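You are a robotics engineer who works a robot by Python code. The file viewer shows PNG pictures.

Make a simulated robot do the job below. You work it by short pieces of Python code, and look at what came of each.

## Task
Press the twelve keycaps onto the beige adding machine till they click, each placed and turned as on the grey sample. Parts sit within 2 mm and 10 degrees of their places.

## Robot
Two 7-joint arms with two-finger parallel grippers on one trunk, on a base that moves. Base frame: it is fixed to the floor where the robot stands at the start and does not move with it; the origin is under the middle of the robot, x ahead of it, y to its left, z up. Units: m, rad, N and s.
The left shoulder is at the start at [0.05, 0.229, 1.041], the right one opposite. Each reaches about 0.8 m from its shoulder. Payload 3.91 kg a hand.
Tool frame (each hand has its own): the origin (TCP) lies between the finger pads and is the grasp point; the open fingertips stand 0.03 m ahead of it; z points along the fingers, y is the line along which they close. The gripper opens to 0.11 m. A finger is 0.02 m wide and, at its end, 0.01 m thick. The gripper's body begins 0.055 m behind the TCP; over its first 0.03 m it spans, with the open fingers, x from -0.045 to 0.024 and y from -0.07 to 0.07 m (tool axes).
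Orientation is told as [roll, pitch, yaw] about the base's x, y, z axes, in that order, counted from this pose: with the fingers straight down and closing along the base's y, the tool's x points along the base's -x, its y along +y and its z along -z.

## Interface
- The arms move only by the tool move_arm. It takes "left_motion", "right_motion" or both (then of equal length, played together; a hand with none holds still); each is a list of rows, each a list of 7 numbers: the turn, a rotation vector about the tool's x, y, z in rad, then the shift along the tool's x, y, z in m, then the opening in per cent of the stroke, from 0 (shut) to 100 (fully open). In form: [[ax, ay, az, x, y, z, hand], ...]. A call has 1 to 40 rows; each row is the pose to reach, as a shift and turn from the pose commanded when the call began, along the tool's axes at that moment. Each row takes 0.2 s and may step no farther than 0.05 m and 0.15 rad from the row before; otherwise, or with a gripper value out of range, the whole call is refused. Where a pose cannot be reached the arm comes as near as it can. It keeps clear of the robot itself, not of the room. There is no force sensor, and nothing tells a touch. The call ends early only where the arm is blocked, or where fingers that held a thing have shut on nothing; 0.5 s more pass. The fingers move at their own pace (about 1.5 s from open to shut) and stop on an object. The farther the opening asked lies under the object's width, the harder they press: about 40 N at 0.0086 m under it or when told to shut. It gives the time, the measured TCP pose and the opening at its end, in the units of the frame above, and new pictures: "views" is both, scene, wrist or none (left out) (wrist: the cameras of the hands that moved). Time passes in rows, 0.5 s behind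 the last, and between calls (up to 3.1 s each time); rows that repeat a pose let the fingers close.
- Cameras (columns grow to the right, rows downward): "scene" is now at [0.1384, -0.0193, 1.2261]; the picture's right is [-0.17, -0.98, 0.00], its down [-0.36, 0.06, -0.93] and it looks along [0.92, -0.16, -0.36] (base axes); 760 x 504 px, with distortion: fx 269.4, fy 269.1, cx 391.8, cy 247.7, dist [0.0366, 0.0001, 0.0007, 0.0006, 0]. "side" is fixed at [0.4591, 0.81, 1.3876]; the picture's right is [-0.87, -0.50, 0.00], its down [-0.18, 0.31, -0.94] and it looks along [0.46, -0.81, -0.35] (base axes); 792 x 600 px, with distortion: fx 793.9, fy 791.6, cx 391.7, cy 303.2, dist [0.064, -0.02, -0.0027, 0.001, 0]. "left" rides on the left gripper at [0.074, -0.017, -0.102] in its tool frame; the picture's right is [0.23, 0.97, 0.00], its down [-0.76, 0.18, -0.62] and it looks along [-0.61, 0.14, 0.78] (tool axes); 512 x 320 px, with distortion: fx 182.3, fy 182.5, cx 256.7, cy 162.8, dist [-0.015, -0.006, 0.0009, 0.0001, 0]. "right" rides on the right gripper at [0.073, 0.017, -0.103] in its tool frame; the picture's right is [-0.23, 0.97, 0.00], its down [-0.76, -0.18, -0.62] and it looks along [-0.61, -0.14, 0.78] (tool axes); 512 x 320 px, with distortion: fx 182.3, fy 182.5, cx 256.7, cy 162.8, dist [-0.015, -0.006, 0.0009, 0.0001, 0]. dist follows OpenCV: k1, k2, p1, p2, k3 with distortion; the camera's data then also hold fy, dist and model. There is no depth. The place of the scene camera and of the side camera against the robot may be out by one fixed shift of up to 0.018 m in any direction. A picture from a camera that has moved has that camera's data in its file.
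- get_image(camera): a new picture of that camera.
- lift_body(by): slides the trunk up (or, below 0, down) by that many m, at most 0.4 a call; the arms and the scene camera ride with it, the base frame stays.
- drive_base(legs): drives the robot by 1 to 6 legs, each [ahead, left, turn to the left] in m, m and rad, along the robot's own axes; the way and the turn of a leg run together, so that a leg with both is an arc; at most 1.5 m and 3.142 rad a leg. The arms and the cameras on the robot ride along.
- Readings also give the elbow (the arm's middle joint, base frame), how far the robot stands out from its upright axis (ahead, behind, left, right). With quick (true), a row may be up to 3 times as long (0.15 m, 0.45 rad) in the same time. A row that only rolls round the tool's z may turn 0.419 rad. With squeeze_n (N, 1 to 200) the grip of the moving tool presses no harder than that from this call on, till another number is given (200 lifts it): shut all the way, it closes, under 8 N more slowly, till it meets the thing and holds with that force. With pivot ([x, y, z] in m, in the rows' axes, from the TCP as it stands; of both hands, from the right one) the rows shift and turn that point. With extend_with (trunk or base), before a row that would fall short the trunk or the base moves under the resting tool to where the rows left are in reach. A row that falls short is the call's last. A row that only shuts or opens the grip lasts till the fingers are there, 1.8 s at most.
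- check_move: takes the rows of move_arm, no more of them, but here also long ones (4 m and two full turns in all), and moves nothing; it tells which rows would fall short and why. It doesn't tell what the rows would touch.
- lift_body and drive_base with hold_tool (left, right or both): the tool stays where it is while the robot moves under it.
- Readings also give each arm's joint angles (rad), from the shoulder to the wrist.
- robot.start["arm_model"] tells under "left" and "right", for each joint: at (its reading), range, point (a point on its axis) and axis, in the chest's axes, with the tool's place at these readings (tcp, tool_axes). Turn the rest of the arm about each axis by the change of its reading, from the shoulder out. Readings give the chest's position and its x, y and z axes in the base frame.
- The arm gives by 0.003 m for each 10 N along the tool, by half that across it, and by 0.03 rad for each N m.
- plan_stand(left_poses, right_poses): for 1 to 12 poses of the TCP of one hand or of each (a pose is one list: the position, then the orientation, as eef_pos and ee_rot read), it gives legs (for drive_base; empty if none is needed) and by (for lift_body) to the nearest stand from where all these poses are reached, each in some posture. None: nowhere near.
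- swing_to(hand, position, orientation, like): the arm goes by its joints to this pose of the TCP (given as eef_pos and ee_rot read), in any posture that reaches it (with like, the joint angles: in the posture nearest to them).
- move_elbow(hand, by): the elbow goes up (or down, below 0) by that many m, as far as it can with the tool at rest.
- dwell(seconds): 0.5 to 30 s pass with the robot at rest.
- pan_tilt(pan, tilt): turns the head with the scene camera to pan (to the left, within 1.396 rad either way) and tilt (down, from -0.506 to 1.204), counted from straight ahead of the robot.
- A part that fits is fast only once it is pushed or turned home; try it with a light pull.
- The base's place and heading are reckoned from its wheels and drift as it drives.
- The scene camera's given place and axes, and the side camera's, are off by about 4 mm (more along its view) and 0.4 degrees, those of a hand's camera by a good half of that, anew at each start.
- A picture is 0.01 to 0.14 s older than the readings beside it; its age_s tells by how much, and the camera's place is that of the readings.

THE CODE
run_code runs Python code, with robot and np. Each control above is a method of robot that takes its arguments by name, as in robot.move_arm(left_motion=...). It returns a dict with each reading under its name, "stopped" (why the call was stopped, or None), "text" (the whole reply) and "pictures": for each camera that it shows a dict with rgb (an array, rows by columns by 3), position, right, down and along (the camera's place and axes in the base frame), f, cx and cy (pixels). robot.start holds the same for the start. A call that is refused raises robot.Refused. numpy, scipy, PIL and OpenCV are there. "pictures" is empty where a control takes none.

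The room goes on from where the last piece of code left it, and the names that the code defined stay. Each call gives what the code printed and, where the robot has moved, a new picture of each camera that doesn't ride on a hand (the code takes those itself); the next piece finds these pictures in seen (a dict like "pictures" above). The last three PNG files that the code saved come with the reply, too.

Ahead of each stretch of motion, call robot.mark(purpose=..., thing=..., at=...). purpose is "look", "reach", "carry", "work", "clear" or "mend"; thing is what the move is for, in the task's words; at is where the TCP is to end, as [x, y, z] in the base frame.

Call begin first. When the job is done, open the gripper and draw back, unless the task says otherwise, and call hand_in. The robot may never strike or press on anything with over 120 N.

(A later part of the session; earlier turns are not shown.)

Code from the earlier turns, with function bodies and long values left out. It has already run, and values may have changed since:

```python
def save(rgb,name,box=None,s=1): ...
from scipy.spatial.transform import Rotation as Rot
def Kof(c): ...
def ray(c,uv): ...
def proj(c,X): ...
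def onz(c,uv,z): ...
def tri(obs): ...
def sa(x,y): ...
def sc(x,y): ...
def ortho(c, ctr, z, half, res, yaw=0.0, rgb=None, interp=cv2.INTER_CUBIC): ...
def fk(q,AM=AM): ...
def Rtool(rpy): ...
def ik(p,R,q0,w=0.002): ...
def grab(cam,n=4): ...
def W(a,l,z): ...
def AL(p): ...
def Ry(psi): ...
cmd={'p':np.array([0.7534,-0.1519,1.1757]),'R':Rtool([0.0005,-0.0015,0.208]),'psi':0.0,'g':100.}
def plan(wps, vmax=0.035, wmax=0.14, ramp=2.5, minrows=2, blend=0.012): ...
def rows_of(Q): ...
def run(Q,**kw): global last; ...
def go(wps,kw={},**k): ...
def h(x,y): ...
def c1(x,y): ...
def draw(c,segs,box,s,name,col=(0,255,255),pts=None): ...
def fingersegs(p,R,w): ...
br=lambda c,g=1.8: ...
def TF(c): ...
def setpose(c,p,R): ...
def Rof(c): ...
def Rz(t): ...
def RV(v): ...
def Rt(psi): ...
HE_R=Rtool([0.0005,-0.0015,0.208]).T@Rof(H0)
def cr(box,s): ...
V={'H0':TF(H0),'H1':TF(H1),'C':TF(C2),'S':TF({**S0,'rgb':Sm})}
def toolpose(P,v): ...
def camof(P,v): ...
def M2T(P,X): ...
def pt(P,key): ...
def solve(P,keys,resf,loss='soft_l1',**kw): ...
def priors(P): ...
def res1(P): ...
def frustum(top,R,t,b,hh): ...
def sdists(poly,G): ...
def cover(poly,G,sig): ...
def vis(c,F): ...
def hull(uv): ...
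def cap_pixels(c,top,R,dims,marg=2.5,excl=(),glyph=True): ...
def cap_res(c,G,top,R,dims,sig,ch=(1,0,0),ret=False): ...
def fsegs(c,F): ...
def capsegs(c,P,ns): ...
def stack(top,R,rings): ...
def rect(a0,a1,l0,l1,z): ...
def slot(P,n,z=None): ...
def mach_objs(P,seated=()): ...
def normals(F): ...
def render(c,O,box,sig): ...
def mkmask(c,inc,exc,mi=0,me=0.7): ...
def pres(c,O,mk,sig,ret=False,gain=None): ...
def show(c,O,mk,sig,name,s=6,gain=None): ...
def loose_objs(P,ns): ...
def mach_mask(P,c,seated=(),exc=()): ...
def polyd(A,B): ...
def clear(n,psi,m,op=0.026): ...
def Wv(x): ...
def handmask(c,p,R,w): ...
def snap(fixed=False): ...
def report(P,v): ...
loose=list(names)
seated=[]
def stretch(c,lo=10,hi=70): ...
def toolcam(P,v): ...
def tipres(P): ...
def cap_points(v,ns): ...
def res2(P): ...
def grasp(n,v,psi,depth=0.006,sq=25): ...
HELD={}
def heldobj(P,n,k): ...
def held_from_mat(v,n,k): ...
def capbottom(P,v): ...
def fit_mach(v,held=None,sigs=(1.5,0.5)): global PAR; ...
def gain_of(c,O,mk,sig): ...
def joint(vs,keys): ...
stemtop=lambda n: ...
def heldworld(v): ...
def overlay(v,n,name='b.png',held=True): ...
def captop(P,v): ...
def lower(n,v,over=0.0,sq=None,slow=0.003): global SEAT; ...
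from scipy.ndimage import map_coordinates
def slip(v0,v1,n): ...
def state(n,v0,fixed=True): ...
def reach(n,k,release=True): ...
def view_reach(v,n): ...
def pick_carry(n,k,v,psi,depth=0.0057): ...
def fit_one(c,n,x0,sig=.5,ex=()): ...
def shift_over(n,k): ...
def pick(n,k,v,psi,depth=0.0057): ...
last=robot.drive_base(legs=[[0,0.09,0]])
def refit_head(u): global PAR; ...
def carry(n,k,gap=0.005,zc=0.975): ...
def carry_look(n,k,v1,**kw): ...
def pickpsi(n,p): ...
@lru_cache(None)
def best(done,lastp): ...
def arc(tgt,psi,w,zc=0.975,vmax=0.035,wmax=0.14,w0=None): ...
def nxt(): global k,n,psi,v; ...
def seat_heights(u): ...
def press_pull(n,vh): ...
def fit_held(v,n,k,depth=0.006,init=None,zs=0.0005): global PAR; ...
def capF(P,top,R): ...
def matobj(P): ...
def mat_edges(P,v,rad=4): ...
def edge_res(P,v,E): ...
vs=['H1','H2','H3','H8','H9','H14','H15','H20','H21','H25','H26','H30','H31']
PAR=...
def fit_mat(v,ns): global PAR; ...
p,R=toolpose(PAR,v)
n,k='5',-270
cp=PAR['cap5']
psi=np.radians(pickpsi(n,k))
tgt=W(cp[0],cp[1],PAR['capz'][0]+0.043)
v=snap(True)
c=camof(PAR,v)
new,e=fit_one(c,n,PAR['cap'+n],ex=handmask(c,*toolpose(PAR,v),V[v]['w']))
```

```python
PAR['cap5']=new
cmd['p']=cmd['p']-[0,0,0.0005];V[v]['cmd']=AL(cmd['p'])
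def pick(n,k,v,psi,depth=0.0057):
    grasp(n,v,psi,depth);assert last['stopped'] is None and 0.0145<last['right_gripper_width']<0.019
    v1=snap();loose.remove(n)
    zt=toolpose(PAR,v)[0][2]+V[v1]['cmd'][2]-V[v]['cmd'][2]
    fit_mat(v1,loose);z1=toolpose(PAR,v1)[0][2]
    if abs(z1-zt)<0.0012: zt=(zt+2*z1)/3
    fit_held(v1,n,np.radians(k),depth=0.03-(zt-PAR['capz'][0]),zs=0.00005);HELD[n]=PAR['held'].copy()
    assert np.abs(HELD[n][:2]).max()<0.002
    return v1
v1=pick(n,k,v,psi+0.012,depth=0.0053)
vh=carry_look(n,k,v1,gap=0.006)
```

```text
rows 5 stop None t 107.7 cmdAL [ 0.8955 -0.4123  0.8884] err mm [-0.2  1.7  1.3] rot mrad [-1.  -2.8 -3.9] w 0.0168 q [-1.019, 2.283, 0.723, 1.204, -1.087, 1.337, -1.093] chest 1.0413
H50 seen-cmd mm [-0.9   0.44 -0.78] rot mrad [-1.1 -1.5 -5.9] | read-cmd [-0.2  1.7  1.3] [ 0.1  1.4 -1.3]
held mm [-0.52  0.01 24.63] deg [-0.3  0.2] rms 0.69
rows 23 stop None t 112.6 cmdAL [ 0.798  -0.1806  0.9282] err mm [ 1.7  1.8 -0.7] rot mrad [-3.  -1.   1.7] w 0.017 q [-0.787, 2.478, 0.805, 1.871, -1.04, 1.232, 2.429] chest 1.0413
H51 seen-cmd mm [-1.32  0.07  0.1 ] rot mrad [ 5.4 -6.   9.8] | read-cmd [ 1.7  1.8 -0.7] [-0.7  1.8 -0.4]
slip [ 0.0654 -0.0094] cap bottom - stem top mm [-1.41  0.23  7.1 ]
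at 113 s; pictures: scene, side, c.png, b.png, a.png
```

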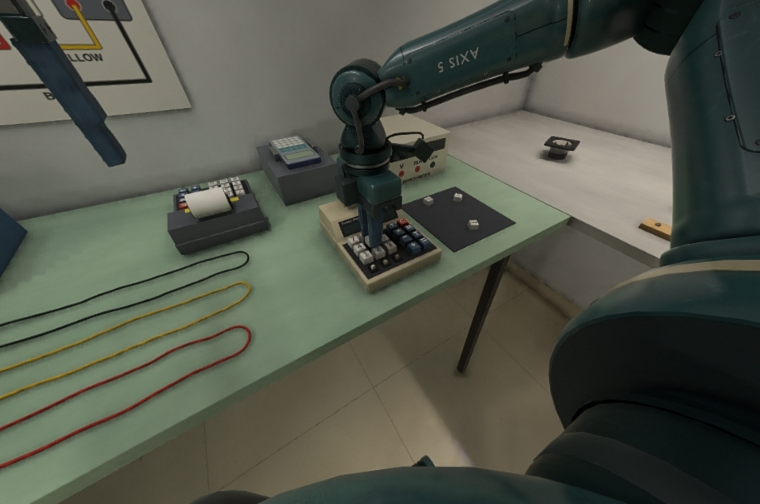

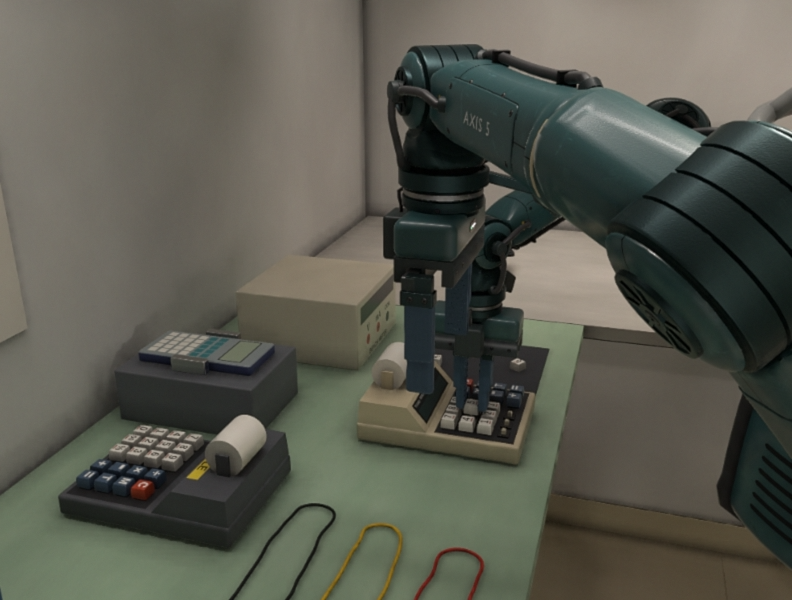

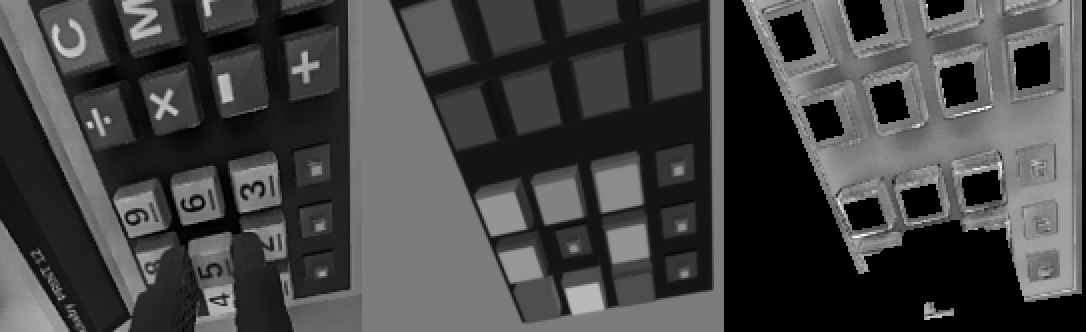

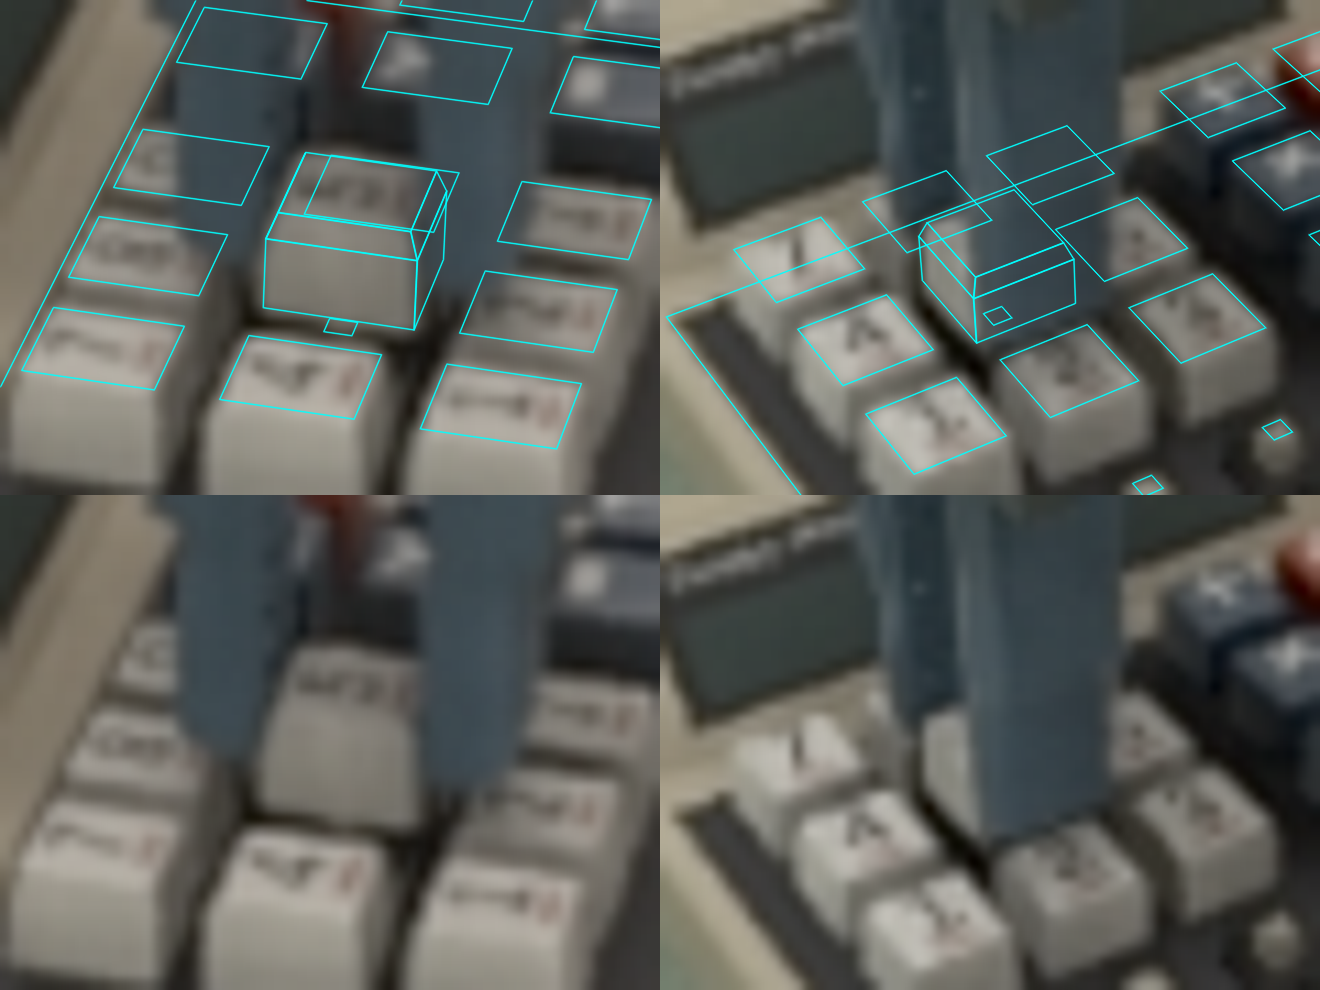

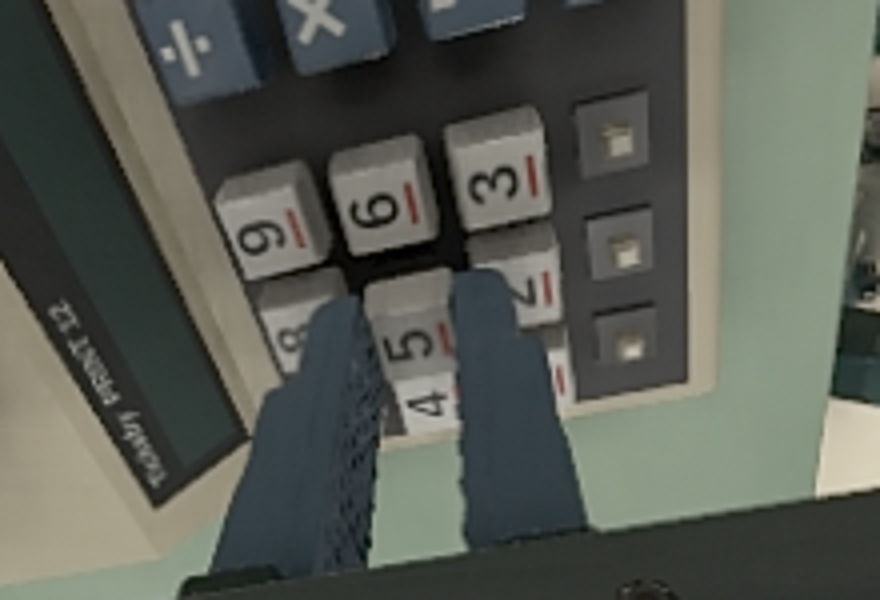

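```python
def set_on(n,vh,bias=(0,0)):
    global SEAT
    e=capbottom(PAR,vh)-stemtop(n);e[:2]+=bias;p,R=toolpose(PAR,vh);dz=slot(PAR,n)[2]+0.0001-(p[2]-0.03)
    SEAT=cmd['p']+Wv([-e[0],-e[1],dz])
    robot.mark(purpose='carry',thing='keycap '+n,at=SEAT.tolist())
    go([(cmd['p']+Wv([-e[0],-e[1],dz*.45]),cmd['psi'],0),(SEAT,cmd['psi'],0)],vmax=0.0022,ramp=1.3)
    v=state(n,vh);print('cap bottom - stem top',(capbottom(PAR,v)-stemtop(n))*1e3);overlay(v,n);return v
v=set_on(n,vh,(0.0001,0))
```

```text
rows 4 stop None t 113.6 cmdAL [ 0.7993 -0.1808  0.9213] err mm [0.  2.2 1.6] rot mrad [-4.  -3.  -6.3] w 0.017 q [-0.798, 2.482, 0.796, 1.868, -1.047, 1.218, 2.436] chest 1.0414
H52 seen-cmd mm [-0.96  0.36  1.14] rot mrad [ 5.7 -8.   1.6] | read-cmd [0.  2.2 1.6] [1.6 1.8 0.9]
  slip [-0. -0.] cap top - seat mm [0.25 0.27 6.52]  cmd below seat 0.0
cap bottom - stem top [0.3346 0.3044 1.2728]
at 114 s; pictures: scene, side, b.png
```

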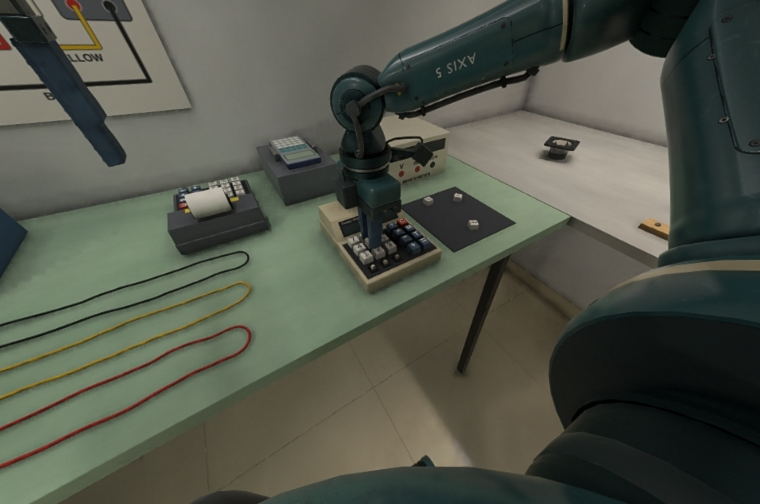

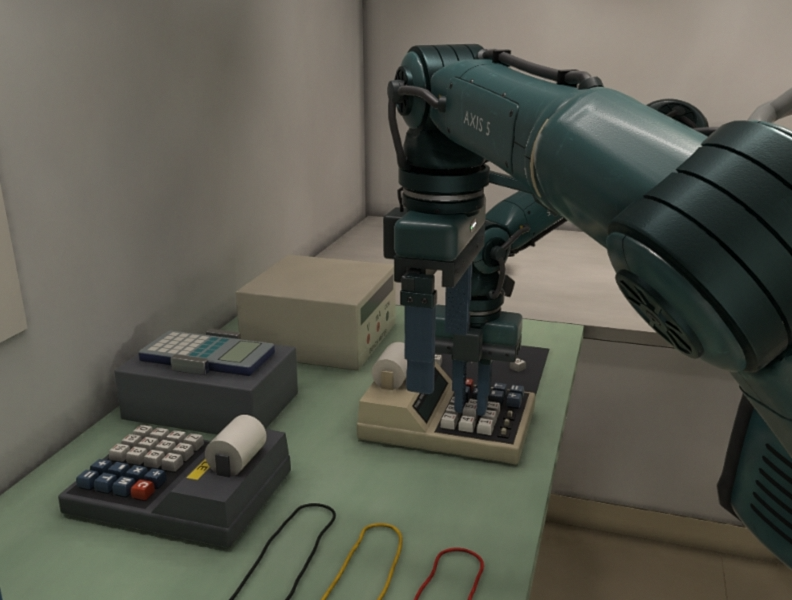

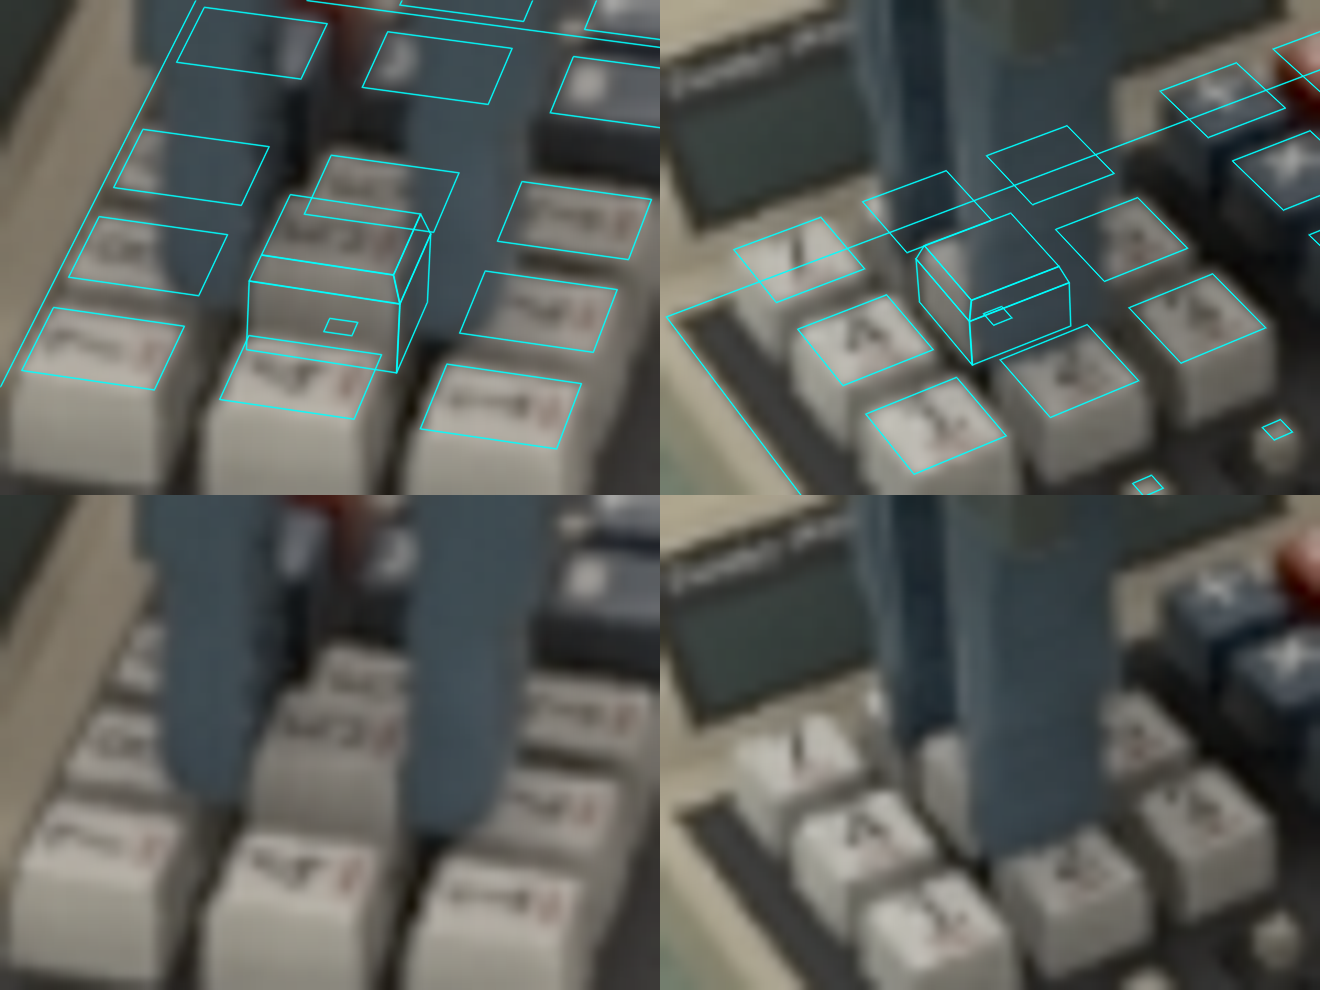

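```python
go([(cmd['p']+Wv([-0.0003,-0.0002,-0.001]),cmd['psi'],0)],vmax=0.001,ramp=1)
v=state(n,vh);print('cap bottom - stem top',(capbottom(PAR,v)-stemtop(n))*1e3);overlay(v,n)
```

```text
rows 2 stop None t 114.1 cmdAL [ 0.799  -0.181   0.9203] err mm [0.3 2.4 2.6] rot mrad [-4.  -3.  -6.3] w 0.017 q [-0.798, 2.484, 0.796, 1.868, -1.047, 1.216, 2.436] chest 1.0414
H53 seen-cmd mm [-0.67  0.58  2.11] rot mrad [ 5.4 -8.5  1.4] | read-cmd [0.3 2.4 2.6] [1.9 2.  1.9]
  slip [-0.01 -0.01] cap top - seat mm [0.25 0.28 6.49]  cmd below seat 1.0
cap bottom - stem top [0.3445 0.3049 1.2483]
at 114 s; pictures: scene, side, b.png
```

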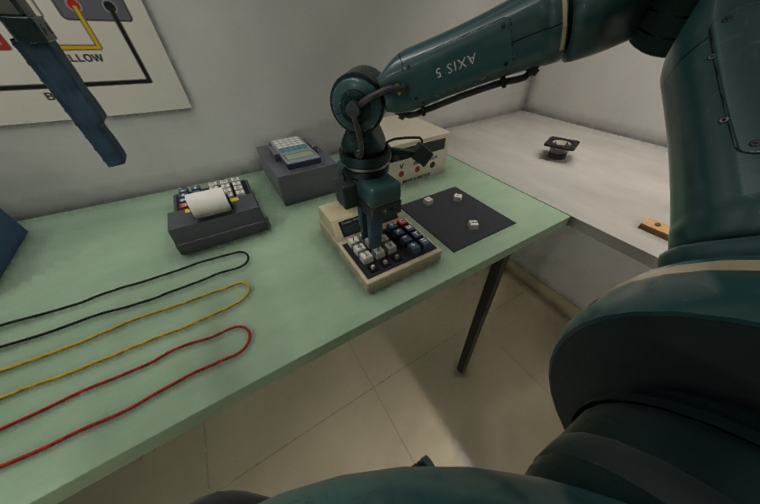

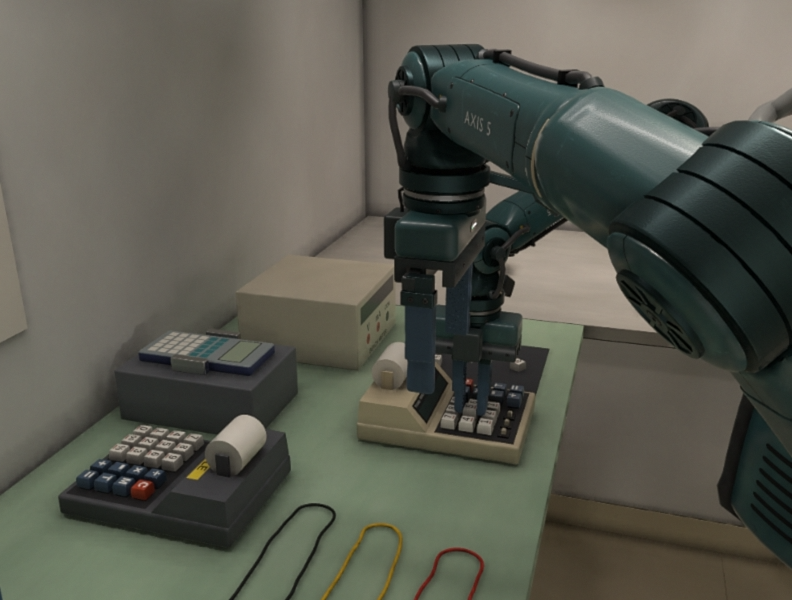

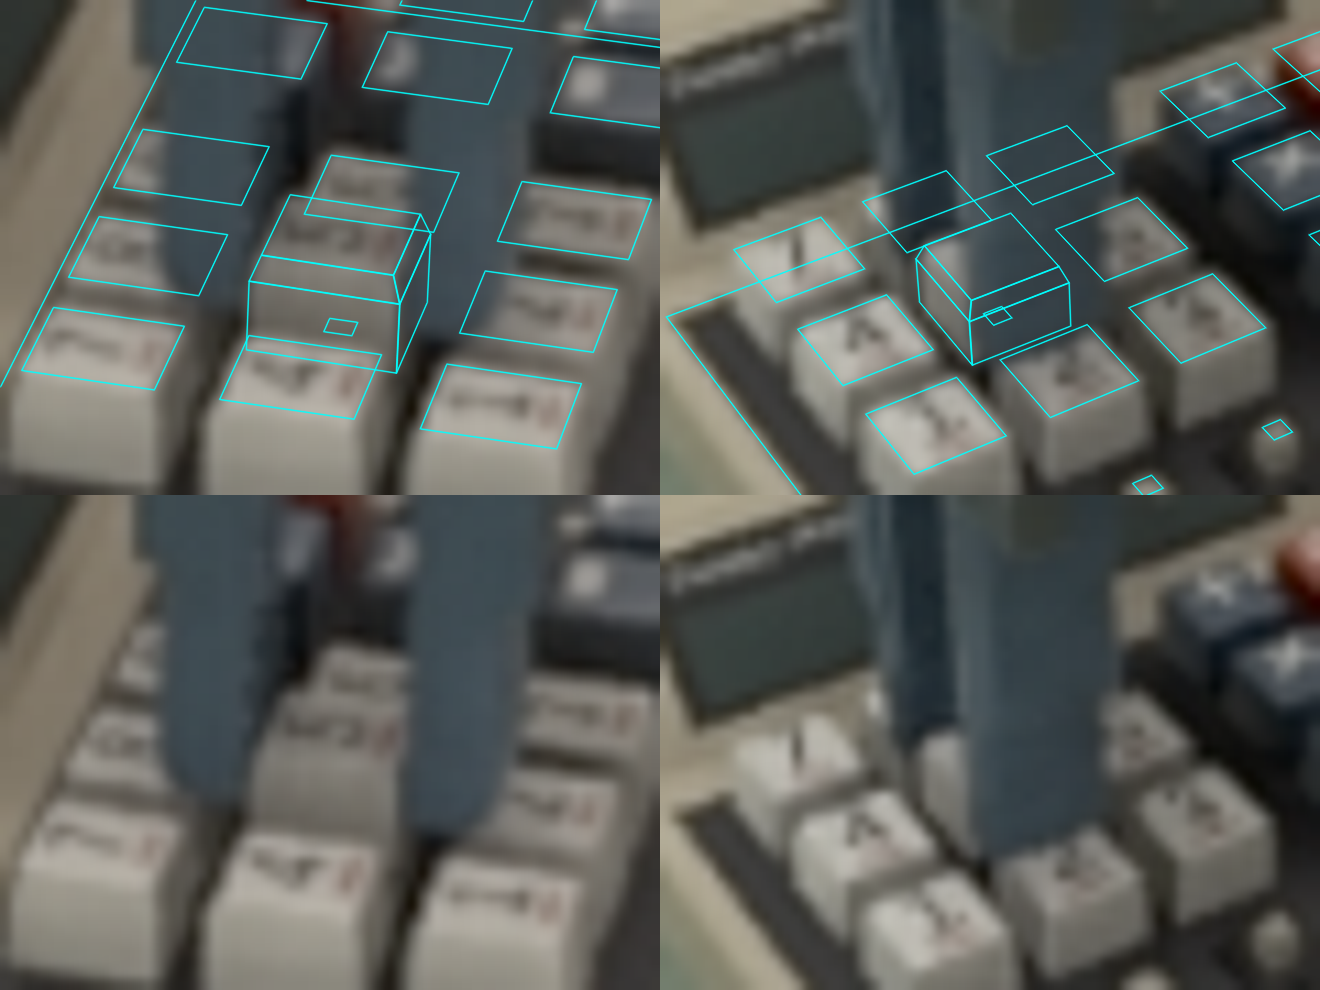

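```python
TOUCH=toolpose(PAR,v)[0][2]-slot(PAR,n)[2];print(TOUCH)
tgt=cmd['p']+[0,0,0.0022]
robot.mark(purpose='carry',thing='keycap 5',at=tgt.tolist())
Q=plan([(tgt,cmd['psi'],0)],vmax=0.002,ramp=1);q=Q[-1].copy();q2=q.copy();q2[4]=0.021/.0011
run(np.vstack([Q,q,q2]))
v=snap(True);fit_mach(v,True)
seated.append('5');print(seat_heights('S'+v[1:]));overlay(v,n,held=False);seated.pop()
c=camof(PAR,v);draw(br(c,1.5),fsegs(c,capF(PAR,slot(PAR,n),Rz(PAR['mach'][2]))[:1]),(200,80,320,180),8,'a.png');
```

```text
0.03111583204080326
rows 4 stop None t 115.2 cmdAL [ 0.799  -0.181   0.9225] err mm [0.7 2.  0.5] rot mrad [-1.   2.  -4.3] w 0.0206 q [-0.798, 2.482, 0.796, 1.864, -1.044, 1.22, 2.431] chest 1.0413
H54 seen-cmd mm [-0.45  0.17  0.01] rot mrad [ 8.4 -6.5  2.2] | read-cmd [0.7 2.  0.5] [ 1.5  2.4 -0.4]
{'3': [-1.36, 0.34], '9': [-4.04, 7.62], '8': [6.91, -0.23], '1': [0.1, -0.23], '7': [0.24, -0.09], '2': [-3.13, 0.17], '6': [0.44, 0.18], '4': [0.23, -0.15], '5': [0.2, 1.53]}
at 115 s; pictures: scene, side, b.png, a.png
```

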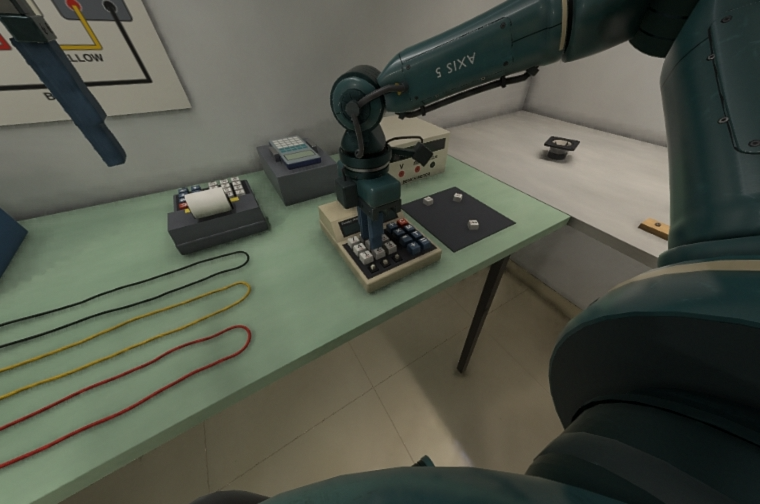

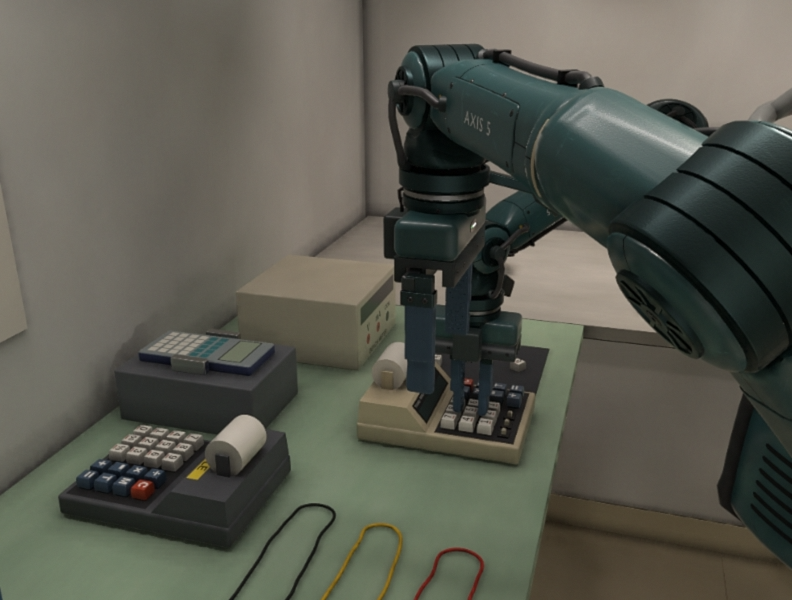

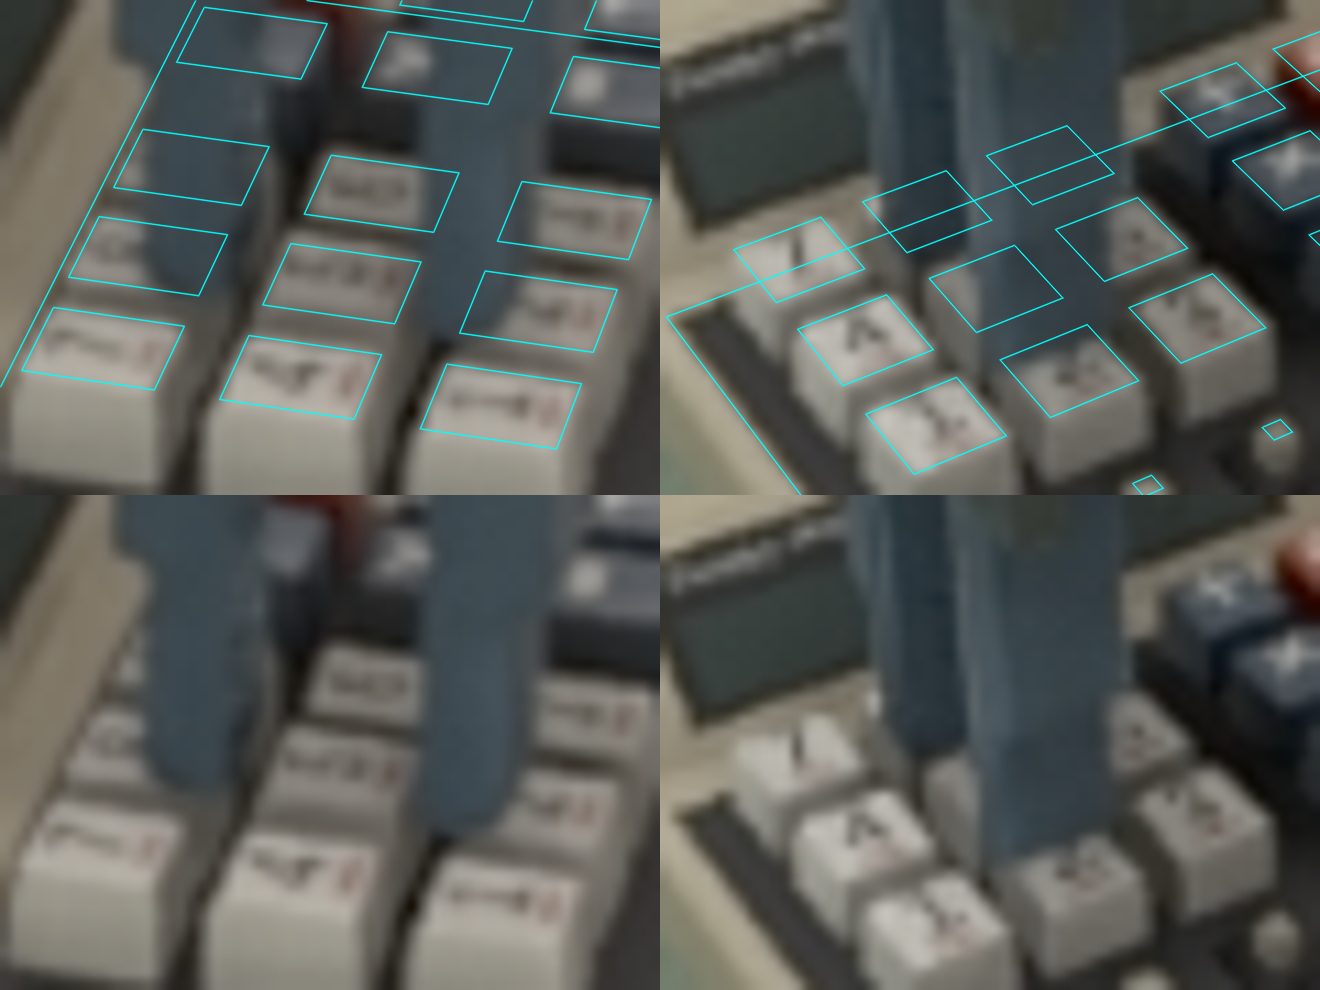

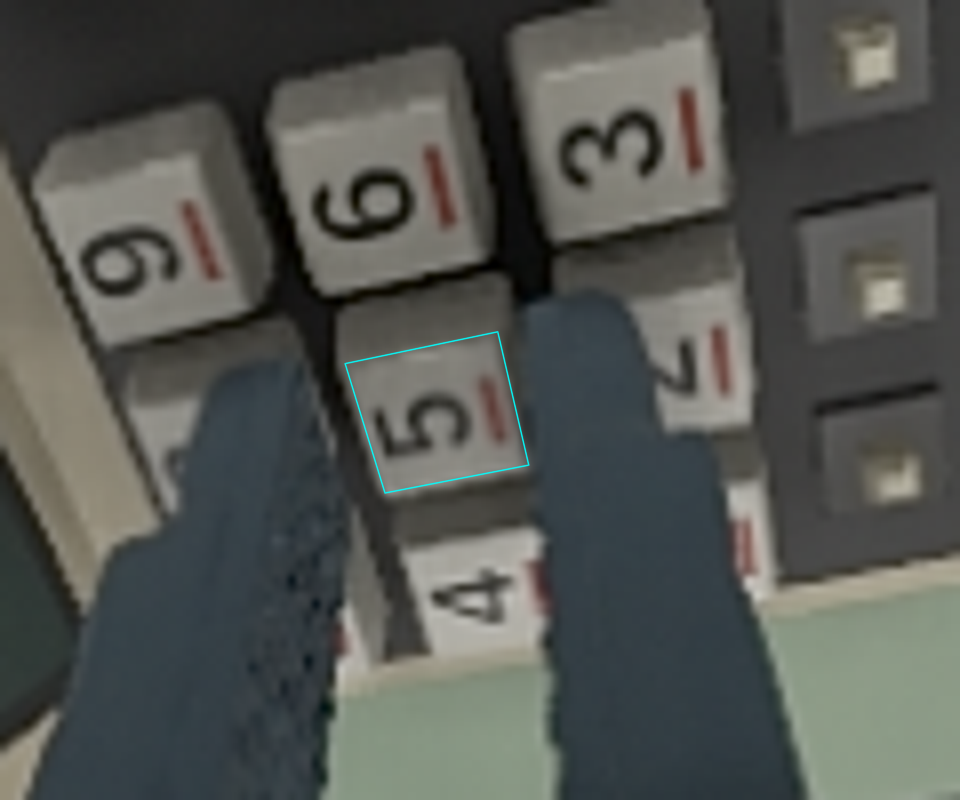

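```python
def tip_press(n,v):
    p,R=toolpose(PAR,v);home=cmd['p']+[0,0,slot(PAR,n)[2]+TOUCH-p[2]]
    robot.mark(purpose='work',thing='keycap '+n,at=home.tolist())
    row=lambda dz,g:np.r_[home+[0,0,dz],cmd['psi'],g]
    g=cmd['g']
    run(np.array([row(.003,g),row(.0045,g),row(.0045,0),row(.002,0),row(-.001,0),row(-.004,0),row(-.007,0)]))
    v=snap(True);fit_mach(v,True);print('tips above the level of the other keys, mm',(toolpose(PAR,v)[0][2]-slot(PAR,n)[2]-TOUCH)*1e3);return v
v=tip_press(n,v);overlay(v,n,held=False)
```

```text
rows 7 stop None t 118.0 cmdAL [ 0.799  -0.181   0.9154] err mm [0.3 2.3 7.5] rot mrad [-2.  -4.  -5.3] w 0.0001 q [-0.794, 2.485, 0.791, 1.868, -1.047, 1.211, 2.435] chest 1.0409
H55 seen-cmd mm [-0.7   0.42  6.96] rot mrad [  5.4 -10.9   1.9] | read-cmd [0.3 2.3 7.5] [0.7 2.9 6.1]
tips above the level of the other keys, mm -0.05584206824293947
at 118 s; pictures: scene, side, b.png
```

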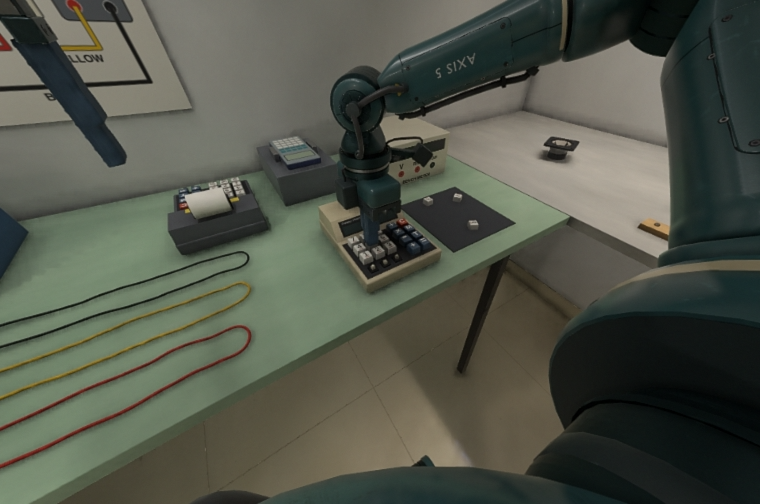

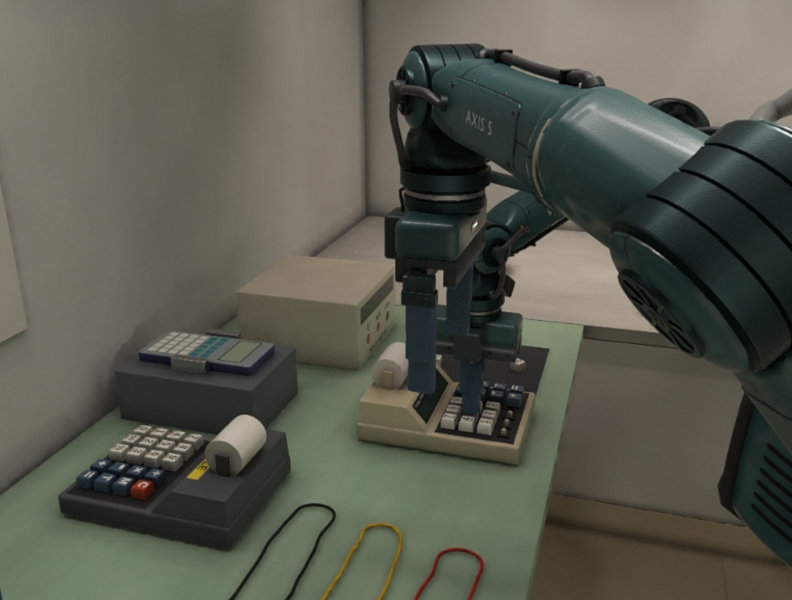

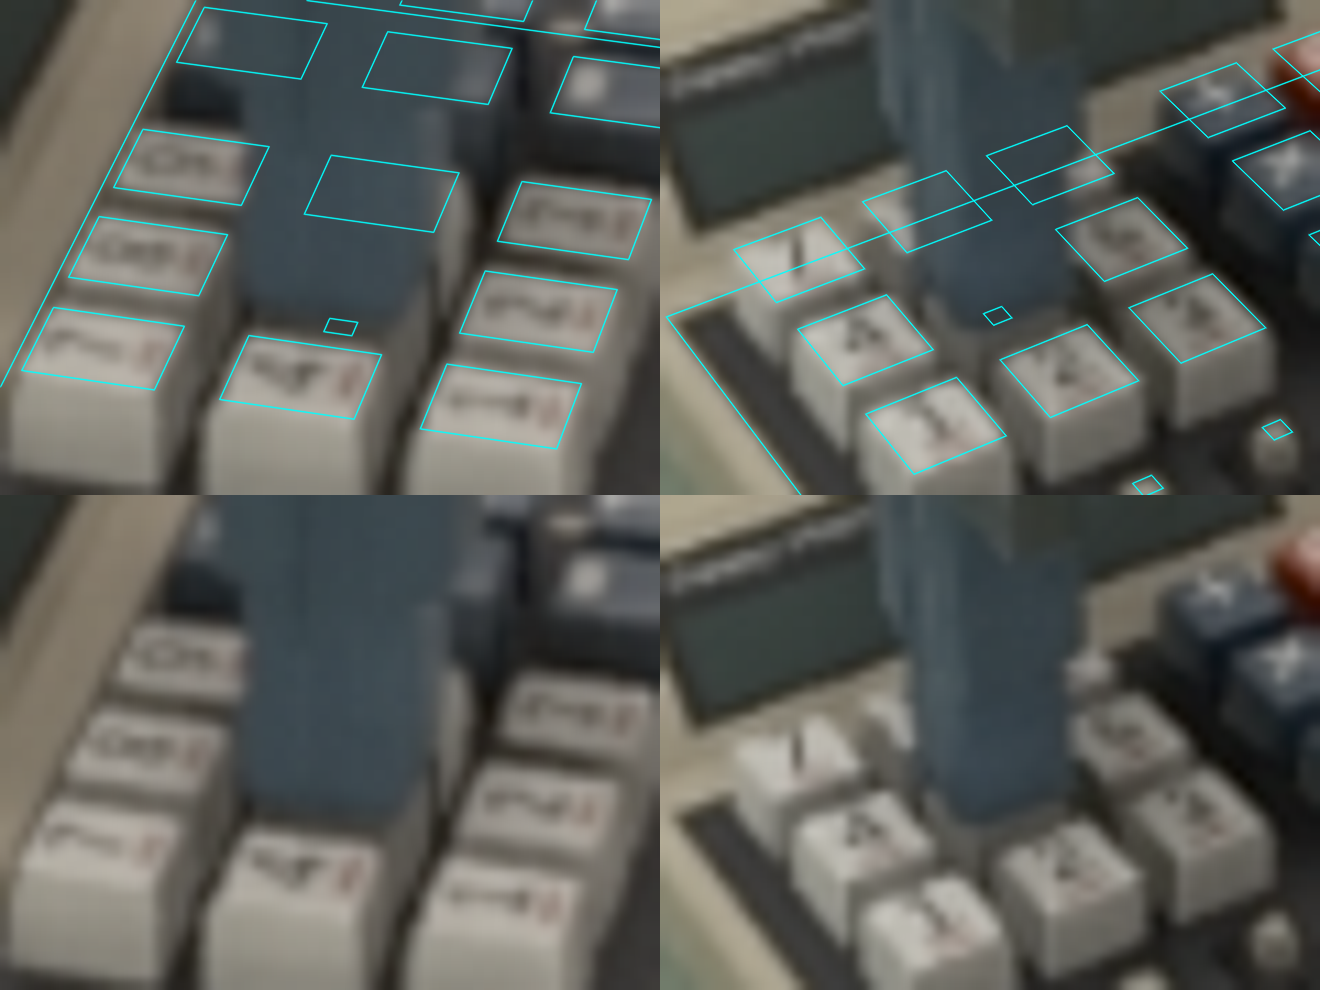

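```python
seated.append('5')
def arc_from_press(tgt,psi,w,**kw):
    sv=cmd['p'].copy();cmd['p']=sv+[0,0,0.007];q0=np.r_[cmd['p'],cmd['psi'],cmd['g']]
    Q=arc(tgt,psi,w,**kw);cmd['p']=sv;return np.vstack([q0,Q])
def after_reach():
    global v
    v=snap(True);fit_mat(v,[m for m in loose if m!=n])
    c=camof(PAR,v);new,e=fit_one(c,n,PAR['cap'+n],ex=handmask(c,*toolpose(PAR,v),V[v]['w']));d=(new-PAR['cap'+n])*[1e3,1e3,57.3];print(n,'off',d,e)
    view_reach(v,n);print(seat_heights('S'+v[1:]))
    assert np.abs(d[:2]).max()<1.2 and abs(d[2])<4 and e<2.5,'cap not where expected'
    PAR['cap'+n]=(PAR['cap'+n]+2*new)/3
n,k='0',-180;cp=PAR['cap'+n];psi=np.radians(pickpsi(n,k))
Q=arc_from_press(W(cp[0]+.0004,cp[1],PAR['capz'][0]+0.04),psi,0.026)
t=robot.check_move(right_motion=rows_of(Q))['text'];assert t.startswith('every row'),t
robot.mark(purpose='reach',thing='keycap 0',at=W(cp[0],cp[1],PAR['capz'][0]+0.024).tolist())
run(Q);after_reach()
```

```text
rows 13 stop None t 121.1 cmdAL [ 0.7746 -0.4039  0.9031] err mm [1.7 2.2 0.5] rot mrad [-2.7 -0.8  2.6] w 0.0258 q [-0.552, 1.944, 0.483, 1.778, -1.279, 1.412, 2.457] chest 1.0402
H56 seen-cmd mm [ 0.77  0.63 -0.54] rot mrad [-1.3  0.6  2.9] | read-cmd [1.7 2.2 0.5] [ 1.2  2.  -0.6]
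0 off [ 0.3693 -0.2299 -0.2458] 1.050084994827495
{'3': [-0.04, 0.31], '9': [0.18, 0.27], '8': [0.16, -0.09], '1': [0.09, -0.08], '7': [0.13, -0.05], '2': [0.22, -0.24], '6': [0.1, 0.21], '4': [0.23, -0.1], '5': [0.03, -0.05]}
at 121 s; pictures: scene, side, a.png
```

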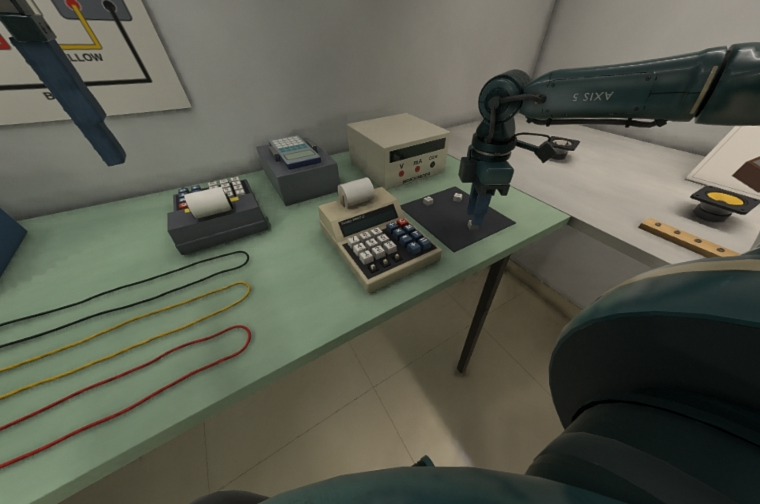

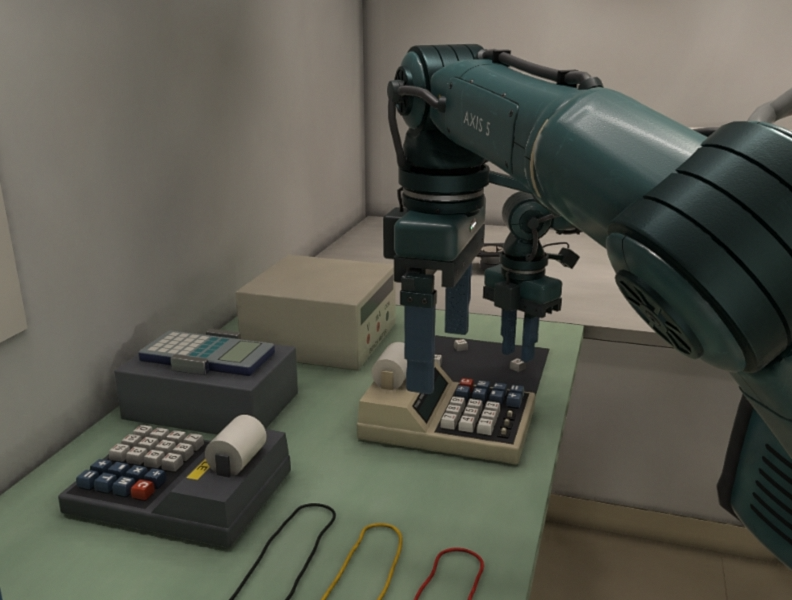

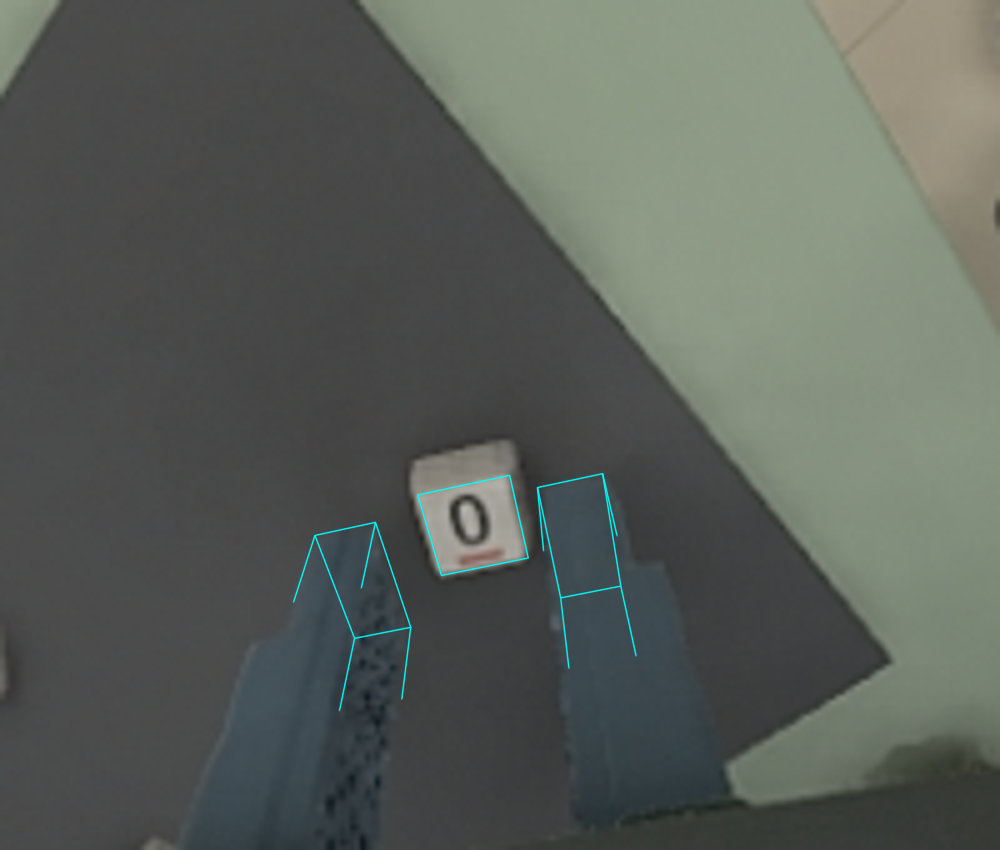

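```python
v1=pick(n,k,v,psi,depth=0.0055)
vh=carry_look(n,k,v1,gap=0.006)
```

```text
rows 4 stop None t 122.6 cmdAL [ 0.7737 -0.4047  0.8881] err mm [ 0.9  1.7 -0.1] rot mrad [-2.7 -0.8  2.6] w 0.0174 q [-0.572, 1.937, 0.468, 1.789, -1.299, 1.375, 2.463] chest 1.0402
H57 seen-cmd mm [ 0.46  1.25 -0.73] rot mrad [-2.   1.7  2.8] | read-cmd [ 0.9  1.7 -0.1] [ 1.2  2.9 -1.4]
held mm [ 0.12 -0.03 24.38] deg [-0.3  0.5] rms 0.62
rows 19 stop None t 126.9 cmdAL [ 0.7515 -0.1578  0.928 ] err mm [0.7 1.3 0. ] rot mrad [-5.  -1.1 -3.7] w 0.0174 q [-0.826, 2.412, 0.946, 2.046, -1.119, 1.281, 1.065] chest 1.0402
H58 seen-cmd mm [0.34 0.09 0.22] rot mrad [ 7.6  9.9 -0.3] | read-cmd [0.7 1.3 0. ] [ 1.2  1.5 -2.2]
slip [-0.0522  0.016 ] cap bottom - stem top mm [-0.21  0.36  7.22]
at 127 s; pictures: scene, side, c.png, b.png, a.png
```

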